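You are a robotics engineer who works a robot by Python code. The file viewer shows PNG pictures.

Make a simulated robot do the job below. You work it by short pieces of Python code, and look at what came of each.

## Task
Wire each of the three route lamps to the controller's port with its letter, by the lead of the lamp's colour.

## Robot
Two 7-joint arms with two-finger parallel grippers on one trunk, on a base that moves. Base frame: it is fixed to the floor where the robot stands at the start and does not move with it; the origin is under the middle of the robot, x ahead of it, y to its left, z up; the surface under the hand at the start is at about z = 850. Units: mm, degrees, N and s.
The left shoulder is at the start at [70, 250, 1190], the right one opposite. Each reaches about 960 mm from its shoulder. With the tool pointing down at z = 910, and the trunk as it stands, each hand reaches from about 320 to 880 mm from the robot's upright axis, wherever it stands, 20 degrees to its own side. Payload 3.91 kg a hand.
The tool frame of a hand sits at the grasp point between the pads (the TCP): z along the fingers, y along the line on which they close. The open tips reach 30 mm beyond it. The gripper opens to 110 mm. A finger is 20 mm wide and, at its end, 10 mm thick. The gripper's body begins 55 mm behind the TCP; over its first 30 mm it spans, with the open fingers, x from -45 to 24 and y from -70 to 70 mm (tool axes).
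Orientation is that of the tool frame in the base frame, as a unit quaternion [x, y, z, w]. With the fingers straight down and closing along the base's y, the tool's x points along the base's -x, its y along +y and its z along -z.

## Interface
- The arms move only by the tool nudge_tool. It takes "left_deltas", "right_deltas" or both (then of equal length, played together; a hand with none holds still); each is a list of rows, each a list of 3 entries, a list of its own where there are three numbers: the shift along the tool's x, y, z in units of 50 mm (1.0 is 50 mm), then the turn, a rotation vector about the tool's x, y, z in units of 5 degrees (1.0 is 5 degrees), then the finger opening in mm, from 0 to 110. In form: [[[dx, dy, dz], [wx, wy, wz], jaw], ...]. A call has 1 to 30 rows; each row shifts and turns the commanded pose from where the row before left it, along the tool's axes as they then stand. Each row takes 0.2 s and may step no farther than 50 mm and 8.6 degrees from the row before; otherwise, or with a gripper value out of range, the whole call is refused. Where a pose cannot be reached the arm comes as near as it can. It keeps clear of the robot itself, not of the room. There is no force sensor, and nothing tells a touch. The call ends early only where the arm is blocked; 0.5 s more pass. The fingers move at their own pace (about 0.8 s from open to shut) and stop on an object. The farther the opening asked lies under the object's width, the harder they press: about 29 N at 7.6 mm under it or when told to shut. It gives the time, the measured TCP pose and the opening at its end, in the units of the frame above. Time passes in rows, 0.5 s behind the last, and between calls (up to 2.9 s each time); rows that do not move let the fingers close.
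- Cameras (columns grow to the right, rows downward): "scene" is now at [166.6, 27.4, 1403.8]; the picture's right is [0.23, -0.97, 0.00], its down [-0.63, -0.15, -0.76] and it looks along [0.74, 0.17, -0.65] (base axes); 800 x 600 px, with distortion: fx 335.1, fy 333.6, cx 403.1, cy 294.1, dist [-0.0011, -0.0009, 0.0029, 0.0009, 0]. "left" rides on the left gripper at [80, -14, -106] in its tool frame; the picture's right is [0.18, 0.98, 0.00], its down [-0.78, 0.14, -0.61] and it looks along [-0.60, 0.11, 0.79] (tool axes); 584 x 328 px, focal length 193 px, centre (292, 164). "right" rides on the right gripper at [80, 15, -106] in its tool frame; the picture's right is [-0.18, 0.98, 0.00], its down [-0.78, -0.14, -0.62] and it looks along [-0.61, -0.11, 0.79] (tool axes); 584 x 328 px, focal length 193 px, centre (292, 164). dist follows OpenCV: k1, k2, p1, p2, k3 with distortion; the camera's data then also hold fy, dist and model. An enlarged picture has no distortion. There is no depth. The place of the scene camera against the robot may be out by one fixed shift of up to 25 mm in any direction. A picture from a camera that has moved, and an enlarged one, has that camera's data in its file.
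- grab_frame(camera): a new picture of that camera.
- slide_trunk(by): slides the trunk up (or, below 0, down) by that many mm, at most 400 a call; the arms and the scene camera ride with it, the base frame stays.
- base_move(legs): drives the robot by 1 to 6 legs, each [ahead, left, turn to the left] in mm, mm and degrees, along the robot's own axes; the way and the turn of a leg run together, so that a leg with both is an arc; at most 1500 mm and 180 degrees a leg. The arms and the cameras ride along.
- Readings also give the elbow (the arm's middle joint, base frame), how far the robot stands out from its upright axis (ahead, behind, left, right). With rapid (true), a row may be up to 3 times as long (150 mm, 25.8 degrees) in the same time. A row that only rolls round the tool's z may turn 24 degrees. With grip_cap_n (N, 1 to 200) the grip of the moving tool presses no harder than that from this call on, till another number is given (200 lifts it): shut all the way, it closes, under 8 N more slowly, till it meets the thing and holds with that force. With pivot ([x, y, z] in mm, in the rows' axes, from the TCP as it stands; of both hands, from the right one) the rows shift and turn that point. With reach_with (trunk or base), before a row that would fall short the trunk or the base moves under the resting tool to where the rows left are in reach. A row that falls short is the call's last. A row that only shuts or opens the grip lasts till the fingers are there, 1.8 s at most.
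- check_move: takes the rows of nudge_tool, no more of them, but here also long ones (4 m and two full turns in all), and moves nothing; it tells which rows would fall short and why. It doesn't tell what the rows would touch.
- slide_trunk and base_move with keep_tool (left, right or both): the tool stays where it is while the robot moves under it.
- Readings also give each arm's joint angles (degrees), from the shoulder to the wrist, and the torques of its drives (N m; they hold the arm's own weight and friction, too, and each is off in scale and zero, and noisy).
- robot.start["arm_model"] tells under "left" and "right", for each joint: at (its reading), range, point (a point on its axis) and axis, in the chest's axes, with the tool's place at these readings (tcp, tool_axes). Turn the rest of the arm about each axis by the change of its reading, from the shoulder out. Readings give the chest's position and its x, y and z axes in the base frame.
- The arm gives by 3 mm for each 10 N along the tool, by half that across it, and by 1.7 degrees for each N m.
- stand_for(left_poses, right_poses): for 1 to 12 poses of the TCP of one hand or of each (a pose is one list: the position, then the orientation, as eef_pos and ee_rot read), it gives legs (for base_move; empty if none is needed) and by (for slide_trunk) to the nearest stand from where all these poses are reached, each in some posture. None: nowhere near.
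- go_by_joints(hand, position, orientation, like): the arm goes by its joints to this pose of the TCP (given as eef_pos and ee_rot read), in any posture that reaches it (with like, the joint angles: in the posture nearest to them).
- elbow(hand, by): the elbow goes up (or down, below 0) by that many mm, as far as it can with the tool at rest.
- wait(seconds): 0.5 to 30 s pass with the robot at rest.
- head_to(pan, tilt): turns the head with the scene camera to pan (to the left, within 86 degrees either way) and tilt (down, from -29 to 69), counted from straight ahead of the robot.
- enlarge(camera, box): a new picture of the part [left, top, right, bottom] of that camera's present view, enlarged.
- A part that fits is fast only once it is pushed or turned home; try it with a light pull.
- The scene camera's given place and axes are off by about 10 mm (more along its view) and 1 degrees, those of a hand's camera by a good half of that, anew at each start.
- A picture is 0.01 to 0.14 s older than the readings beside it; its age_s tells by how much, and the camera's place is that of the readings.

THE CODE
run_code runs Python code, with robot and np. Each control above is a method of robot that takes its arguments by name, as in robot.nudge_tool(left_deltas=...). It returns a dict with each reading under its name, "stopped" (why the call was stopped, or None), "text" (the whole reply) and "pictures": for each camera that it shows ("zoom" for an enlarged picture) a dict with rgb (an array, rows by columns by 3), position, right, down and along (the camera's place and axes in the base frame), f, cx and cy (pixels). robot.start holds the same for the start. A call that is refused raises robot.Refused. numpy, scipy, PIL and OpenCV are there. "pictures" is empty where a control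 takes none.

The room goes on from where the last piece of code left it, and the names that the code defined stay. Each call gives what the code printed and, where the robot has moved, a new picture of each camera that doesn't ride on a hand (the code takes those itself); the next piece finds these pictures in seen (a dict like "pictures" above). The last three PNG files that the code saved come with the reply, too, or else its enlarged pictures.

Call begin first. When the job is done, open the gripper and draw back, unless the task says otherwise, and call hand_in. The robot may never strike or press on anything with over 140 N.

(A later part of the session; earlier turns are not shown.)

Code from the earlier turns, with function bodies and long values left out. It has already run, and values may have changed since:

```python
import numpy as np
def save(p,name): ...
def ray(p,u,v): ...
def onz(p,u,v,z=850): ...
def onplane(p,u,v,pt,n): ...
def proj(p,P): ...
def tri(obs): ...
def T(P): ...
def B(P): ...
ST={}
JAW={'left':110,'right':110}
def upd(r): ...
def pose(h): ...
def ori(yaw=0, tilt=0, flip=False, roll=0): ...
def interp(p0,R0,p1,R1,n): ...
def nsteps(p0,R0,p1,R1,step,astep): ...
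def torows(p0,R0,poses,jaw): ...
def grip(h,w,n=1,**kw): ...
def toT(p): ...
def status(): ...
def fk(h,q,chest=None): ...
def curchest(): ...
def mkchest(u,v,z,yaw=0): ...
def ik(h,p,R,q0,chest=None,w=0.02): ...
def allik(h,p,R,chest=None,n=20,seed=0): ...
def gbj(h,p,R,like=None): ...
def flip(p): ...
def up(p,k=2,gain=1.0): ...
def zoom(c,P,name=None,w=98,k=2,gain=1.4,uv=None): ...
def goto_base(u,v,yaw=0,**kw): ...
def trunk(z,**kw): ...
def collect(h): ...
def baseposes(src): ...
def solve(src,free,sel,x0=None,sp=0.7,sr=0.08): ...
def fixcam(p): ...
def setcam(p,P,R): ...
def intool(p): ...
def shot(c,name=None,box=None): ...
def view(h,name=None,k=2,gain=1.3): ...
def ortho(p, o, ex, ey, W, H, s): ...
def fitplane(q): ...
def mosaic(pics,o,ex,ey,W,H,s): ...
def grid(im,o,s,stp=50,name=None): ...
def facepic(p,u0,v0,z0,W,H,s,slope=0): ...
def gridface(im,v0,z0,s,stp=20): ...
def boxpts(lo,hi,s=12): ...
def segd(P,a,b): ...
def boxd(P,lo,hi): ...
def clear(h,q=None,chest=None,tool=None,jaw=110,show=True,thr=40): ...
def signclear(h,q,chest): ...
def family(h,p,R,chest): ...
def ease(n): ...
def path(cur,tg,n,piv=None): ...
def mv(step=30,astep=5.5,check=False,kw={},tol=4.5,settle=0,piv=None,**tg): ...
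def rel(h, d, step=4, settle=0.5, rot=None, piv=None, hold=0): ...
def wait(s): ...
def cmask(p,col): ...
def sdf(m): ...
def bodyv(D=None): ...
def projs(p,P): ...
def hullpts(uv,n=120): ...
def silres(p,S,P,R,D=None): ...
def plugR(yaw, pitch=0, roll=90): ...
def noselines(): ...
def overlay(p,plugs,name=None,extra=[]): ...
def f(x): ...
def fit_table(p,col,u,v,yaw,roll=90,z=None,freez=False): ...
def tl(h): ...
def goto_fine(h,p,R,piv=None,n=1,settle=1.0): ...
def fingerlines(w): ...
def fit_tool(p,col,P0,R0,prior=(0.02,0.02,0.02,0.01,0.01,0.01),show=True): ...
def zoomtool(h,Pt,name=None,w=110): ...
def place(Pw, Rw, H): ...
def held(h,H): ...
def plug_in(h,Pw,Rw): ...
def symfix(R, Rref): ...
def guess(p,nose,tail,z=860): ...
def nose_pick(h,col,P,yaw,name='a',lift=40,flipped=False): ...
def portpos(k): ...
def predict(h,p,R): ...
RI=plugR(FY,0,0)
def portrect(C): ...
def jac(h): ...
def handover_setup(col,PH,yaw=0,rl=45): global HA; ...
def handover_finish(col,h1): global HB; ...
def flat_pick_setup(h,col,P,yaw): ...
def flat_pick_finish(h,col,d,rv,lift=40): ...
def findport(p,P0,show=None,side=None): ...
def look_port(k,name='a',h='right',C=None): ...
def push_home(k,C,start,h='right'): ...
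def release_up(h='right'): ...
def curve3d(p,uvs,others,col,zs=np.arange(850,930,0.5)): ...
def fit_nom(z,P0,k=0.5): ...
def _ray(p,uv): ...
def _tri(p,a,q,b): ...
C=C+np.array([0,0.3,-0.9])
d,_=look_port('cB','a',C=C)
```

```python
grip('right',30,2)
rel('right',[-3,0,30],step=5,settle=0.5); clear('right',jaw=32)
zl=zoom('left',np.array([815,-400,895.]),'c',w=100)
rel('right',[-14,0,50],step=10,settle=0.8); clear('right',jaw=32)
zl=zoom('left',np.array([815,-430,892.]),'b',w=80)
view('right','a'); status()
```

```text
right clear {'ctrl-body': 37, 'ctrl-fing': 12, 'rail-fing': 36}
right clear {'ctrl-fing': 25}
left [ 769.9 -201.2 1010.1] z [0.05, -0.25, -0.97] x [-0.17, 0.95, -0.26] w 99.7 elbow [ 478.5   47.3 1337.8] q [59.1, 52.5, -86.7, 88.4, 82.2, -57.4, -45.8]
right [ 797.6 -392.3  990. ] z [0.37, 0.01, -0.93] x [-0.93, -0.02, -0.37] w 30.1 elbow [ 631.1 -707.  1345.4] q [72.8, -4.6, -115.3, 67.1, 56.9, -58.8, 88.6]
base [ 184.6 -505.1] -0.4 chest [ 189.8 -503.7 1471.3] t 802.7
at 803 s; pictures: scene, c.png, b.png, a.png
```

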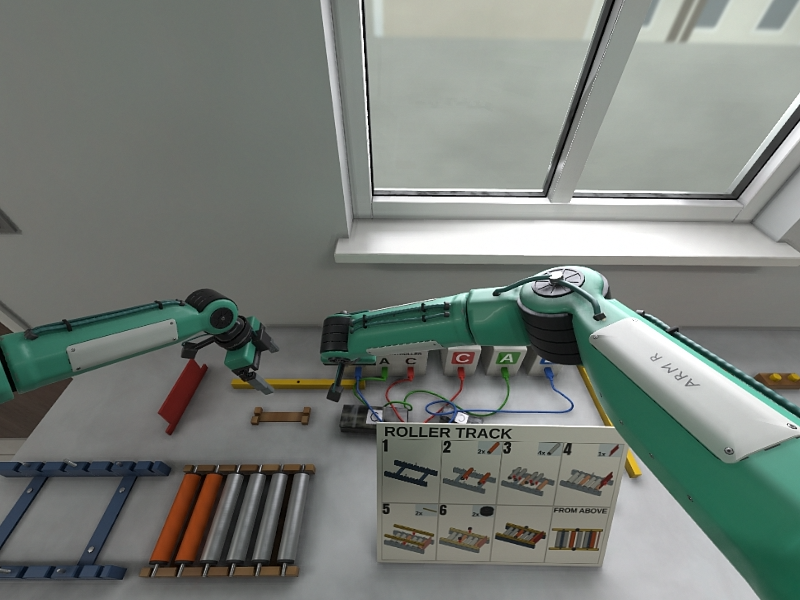

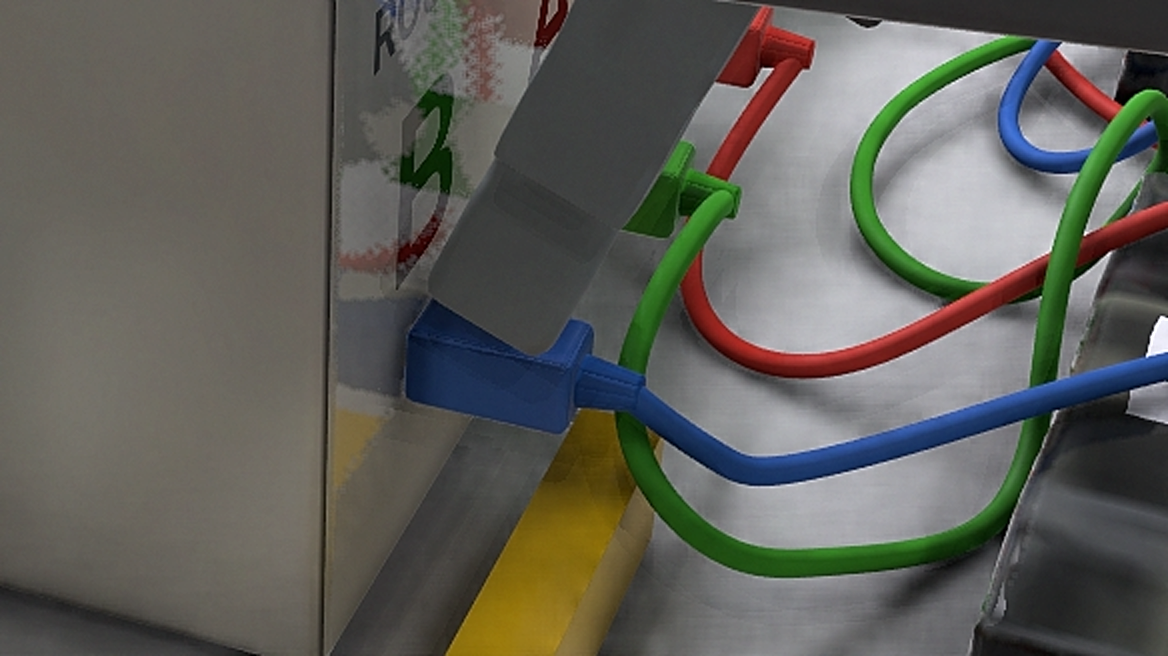

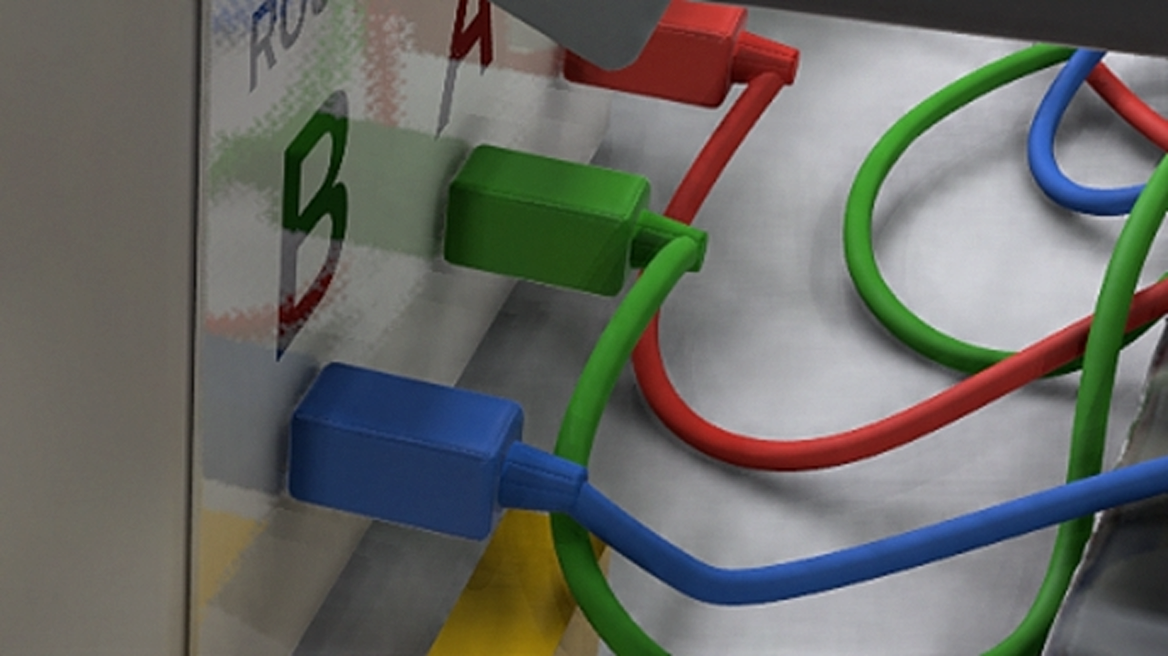

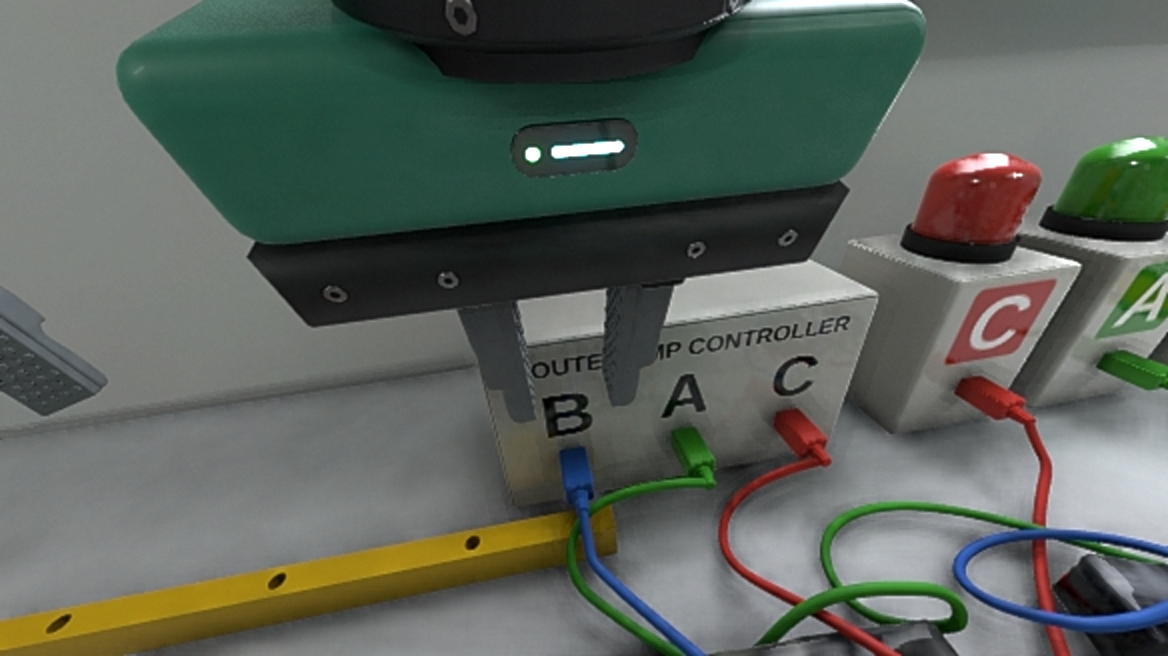

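```python
zoom('right',np.array([830,-715,890.]),'a',w=110)
tp,tR=pose('right'); tpl,tRl=pose('left')
print(predict('right',np.array([780,tp[1]-20,1200.]),tR),predict('left',np.array([760,-150,1200.]),tRl))
mv(left=(np.array([760,-150,1200.]),tRl),step=25,settle=0)
mv(right=(np.array([780,tp[1]-10,1200.]),tR),step=20,settle=0.5); clear('right',jaw=32)
JAW['right']=100
print(predict('right',np.array([770,-720,1210.]),ori(0,5)))
mv(left=(np.array([740,-120,1230.]),ori(0,0)),right=(np.array([770,-720,1210.]),ori(0,5)),step=25,settle=0.8)
clear('right',jaw=100); clear('left',jaw=100); status()
zoom('right',np.array([830,-774,890.]),'b',w=170); view('right','c')
```

```text
{} {}
right clear {}
{}
right clear {}
left clear {}
left [ 739.6 -119.3 1230.2] z [0.01, -0.0, -1.0] x [-1.0, 0.01, -0.01] w 99.7 elbow [ 433.9   99.9 1435.6] q [76.4, 65.8, -80.8, 105.3, 83.7, -87.9, 39.1]
right [ 769.7 -722.  1210. ] z [0.09, 0.0, -1.0] x [-1.0, 0.0, -0.09] w 99.8 elbow [  549.9 -1025.2  1495.4] q [94.5, 44.3, -107.2, 105.1, 84.6, -72.9, 61.6]
base [ 184.6 -505.1] -0.4 chest [ 190.4 -506.  1475.3] t 812.4
at 812 s; pictures: scene, a.png, b.png, c.png
```

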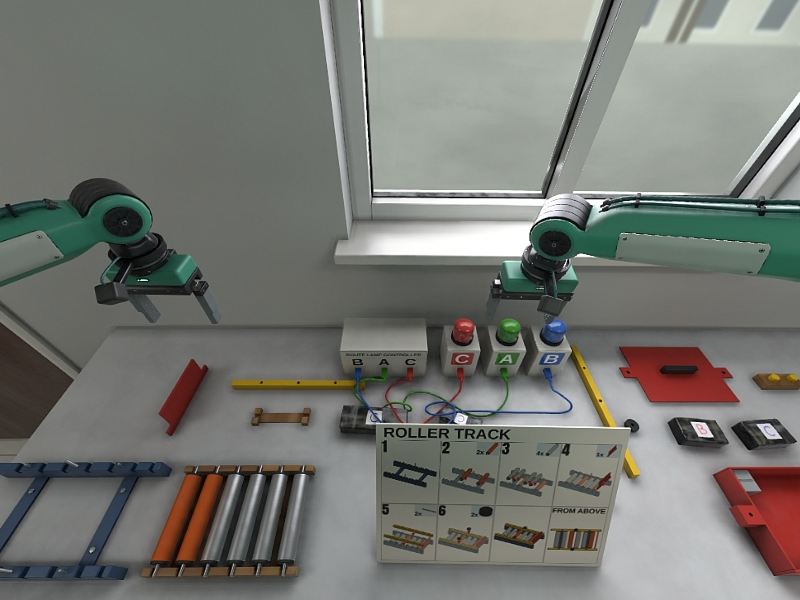

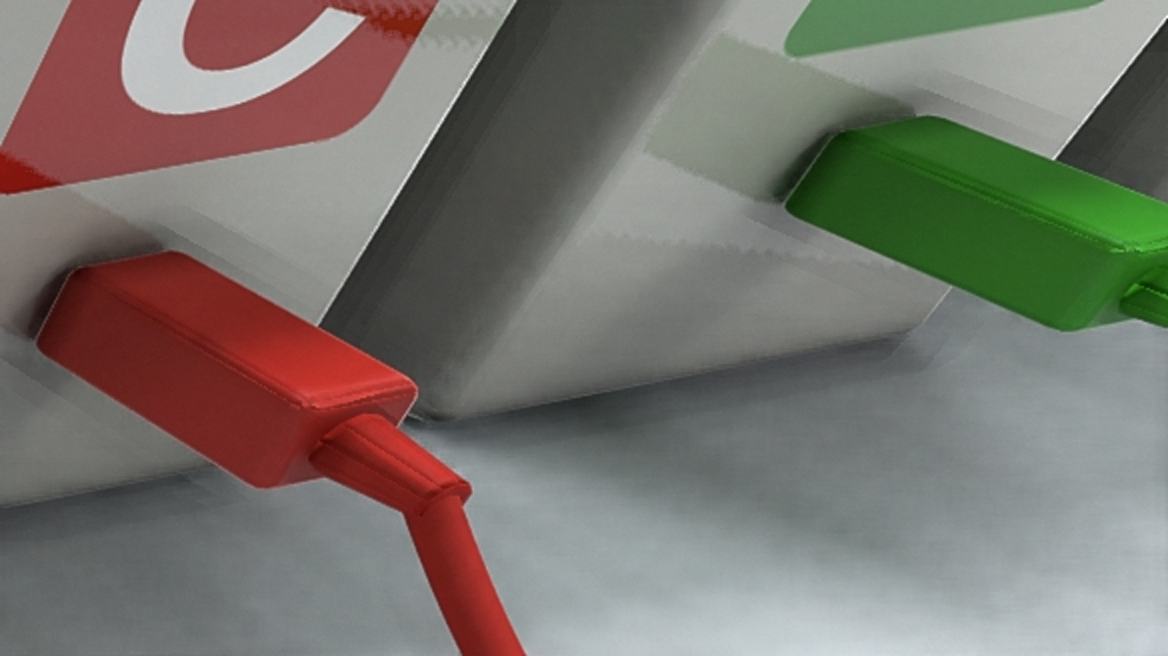

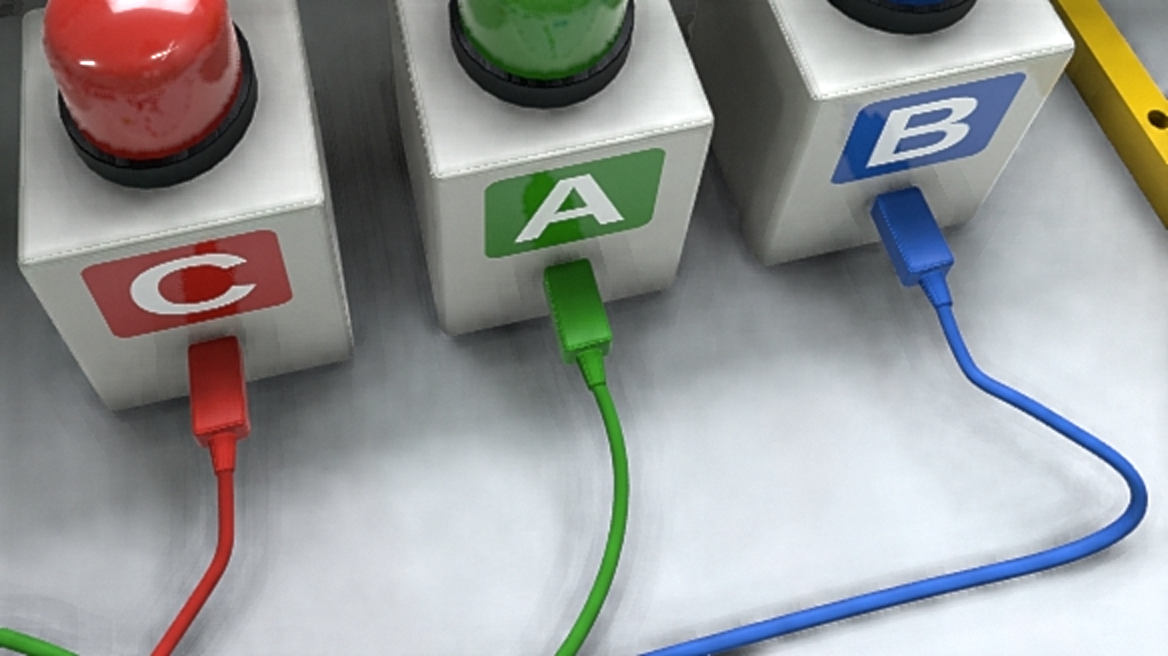

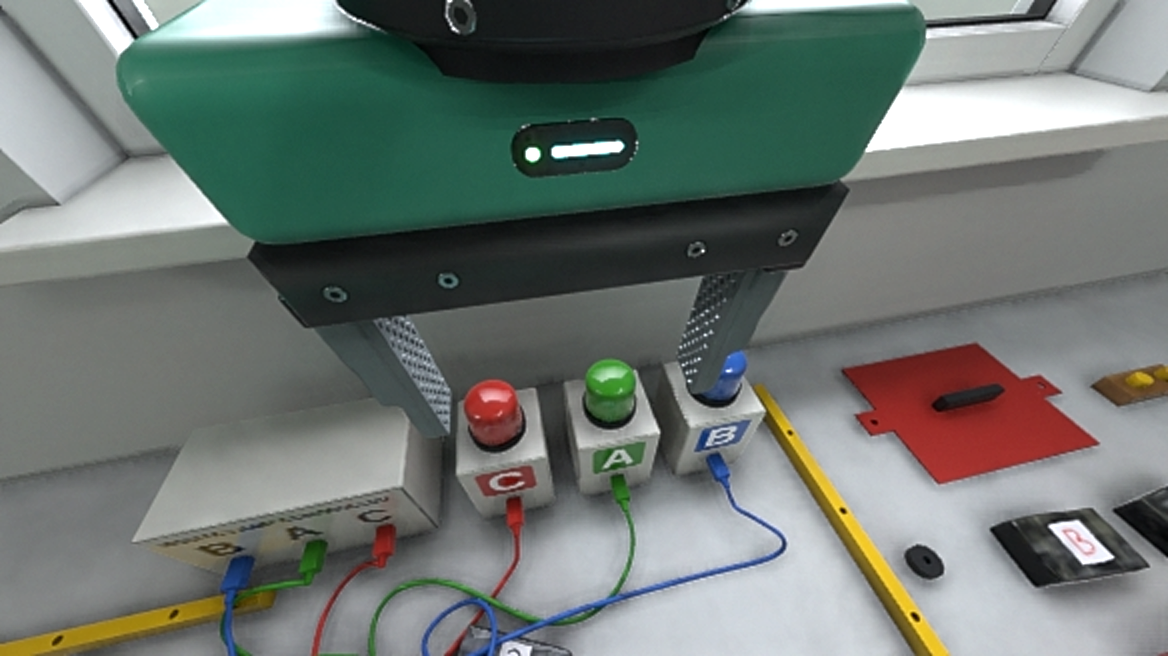

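```python
Rv=ori(0,-25); pv=np.array([760,-560,1260.])
print(predict('right',pv,Rv))
mv(right=(pv,Rv),step=20,settle=0.8); clear('right',jaw=100)
view('right','a')
print(predict('right',np.array([720,-800,1300.]),ori(0,0)),predict('left',np.array([690,-120,1300.]),ori(0,0)))
mv(left=(np.array([690,-120,1300.]),ori(0,0)),right=(np.array([720,-820,1300.]),ori(0,0)),step=25,settle=0.8)
wait(3); clear('right',jaw=100); clear('left',jaw=100); status()
zoom('scene',np.array([800,-620,890.]),'b',w=300,k=1,gain=1.1)
```

```text
{}
right clear {}
{} {}
right clear {}
left clear {}
left [ 689.1 -121.1 1300.3] z [-0.01, 0.01, -1.0] x [-1.0, -0.0, 0.01] w 99.7 elbow [ 402.5  116.2 1455. ] q [80.0, 71.2, -75.4, 114.6, 89.1, -96.2, 43.4]
right [ 721.  -818.4 1300.6] z [-0.0, -0.01, -1.0] x [-1.0, -0.0, 0.0] w 99.8 elbow [  471.8 -1092.2  1511.6] q [100.3, 59.3, -100.0, 111.3, 94.1, -87.3, 50.9]
base [ 184.6 -505.1] -0.4 chest [ 189.1 -506.2 1474.6] t 822.8
at 823 s; pictures: scene, a.png, b.png
```

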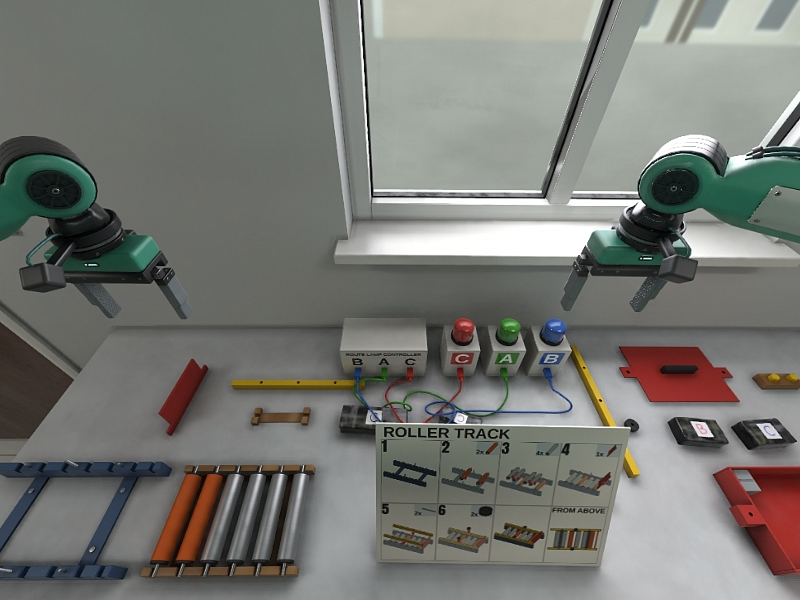

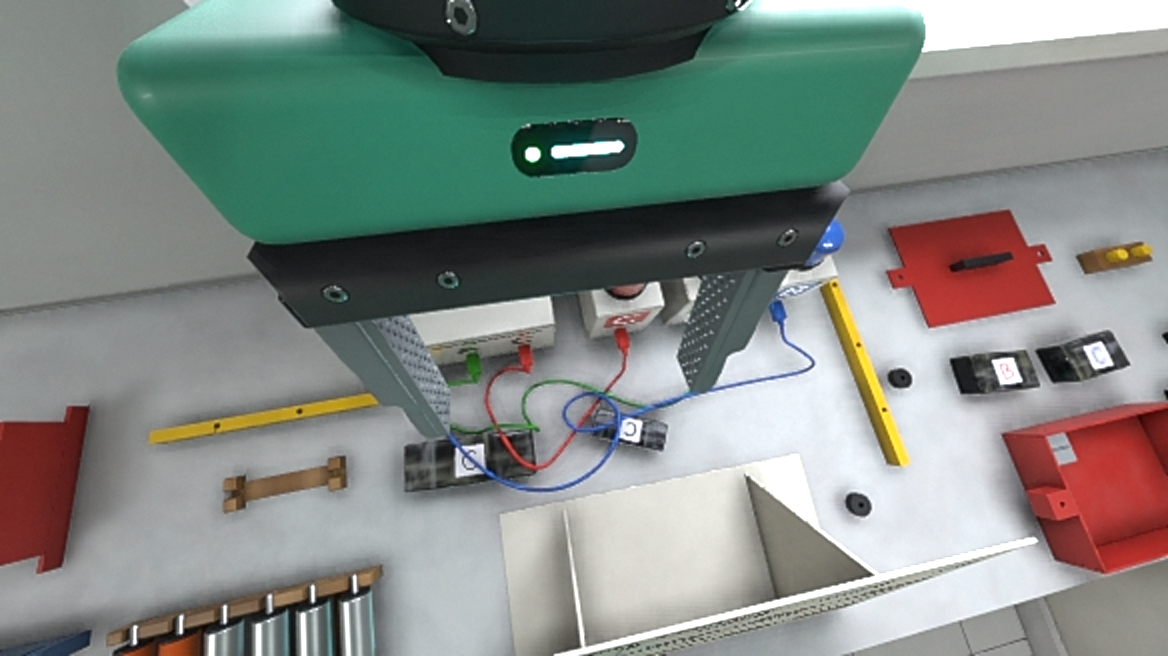

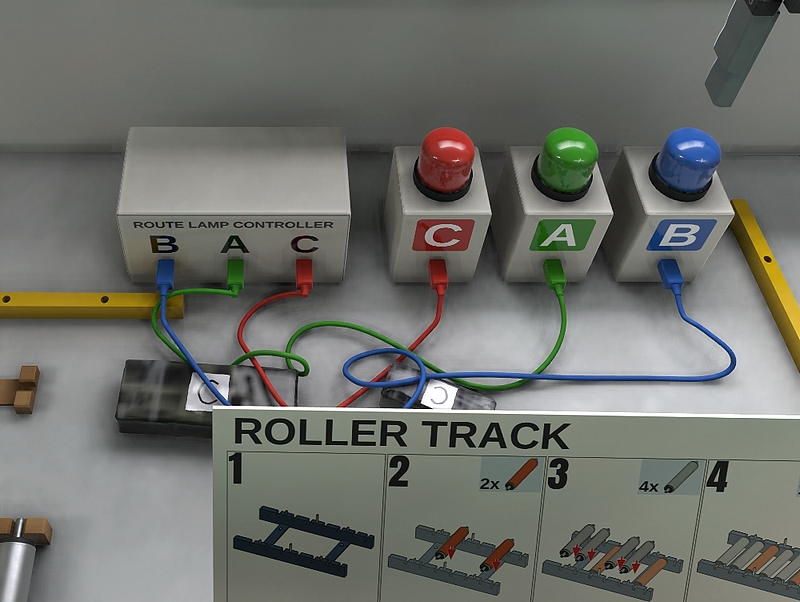

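Request:
hand_in()

```text
Handed in.
```

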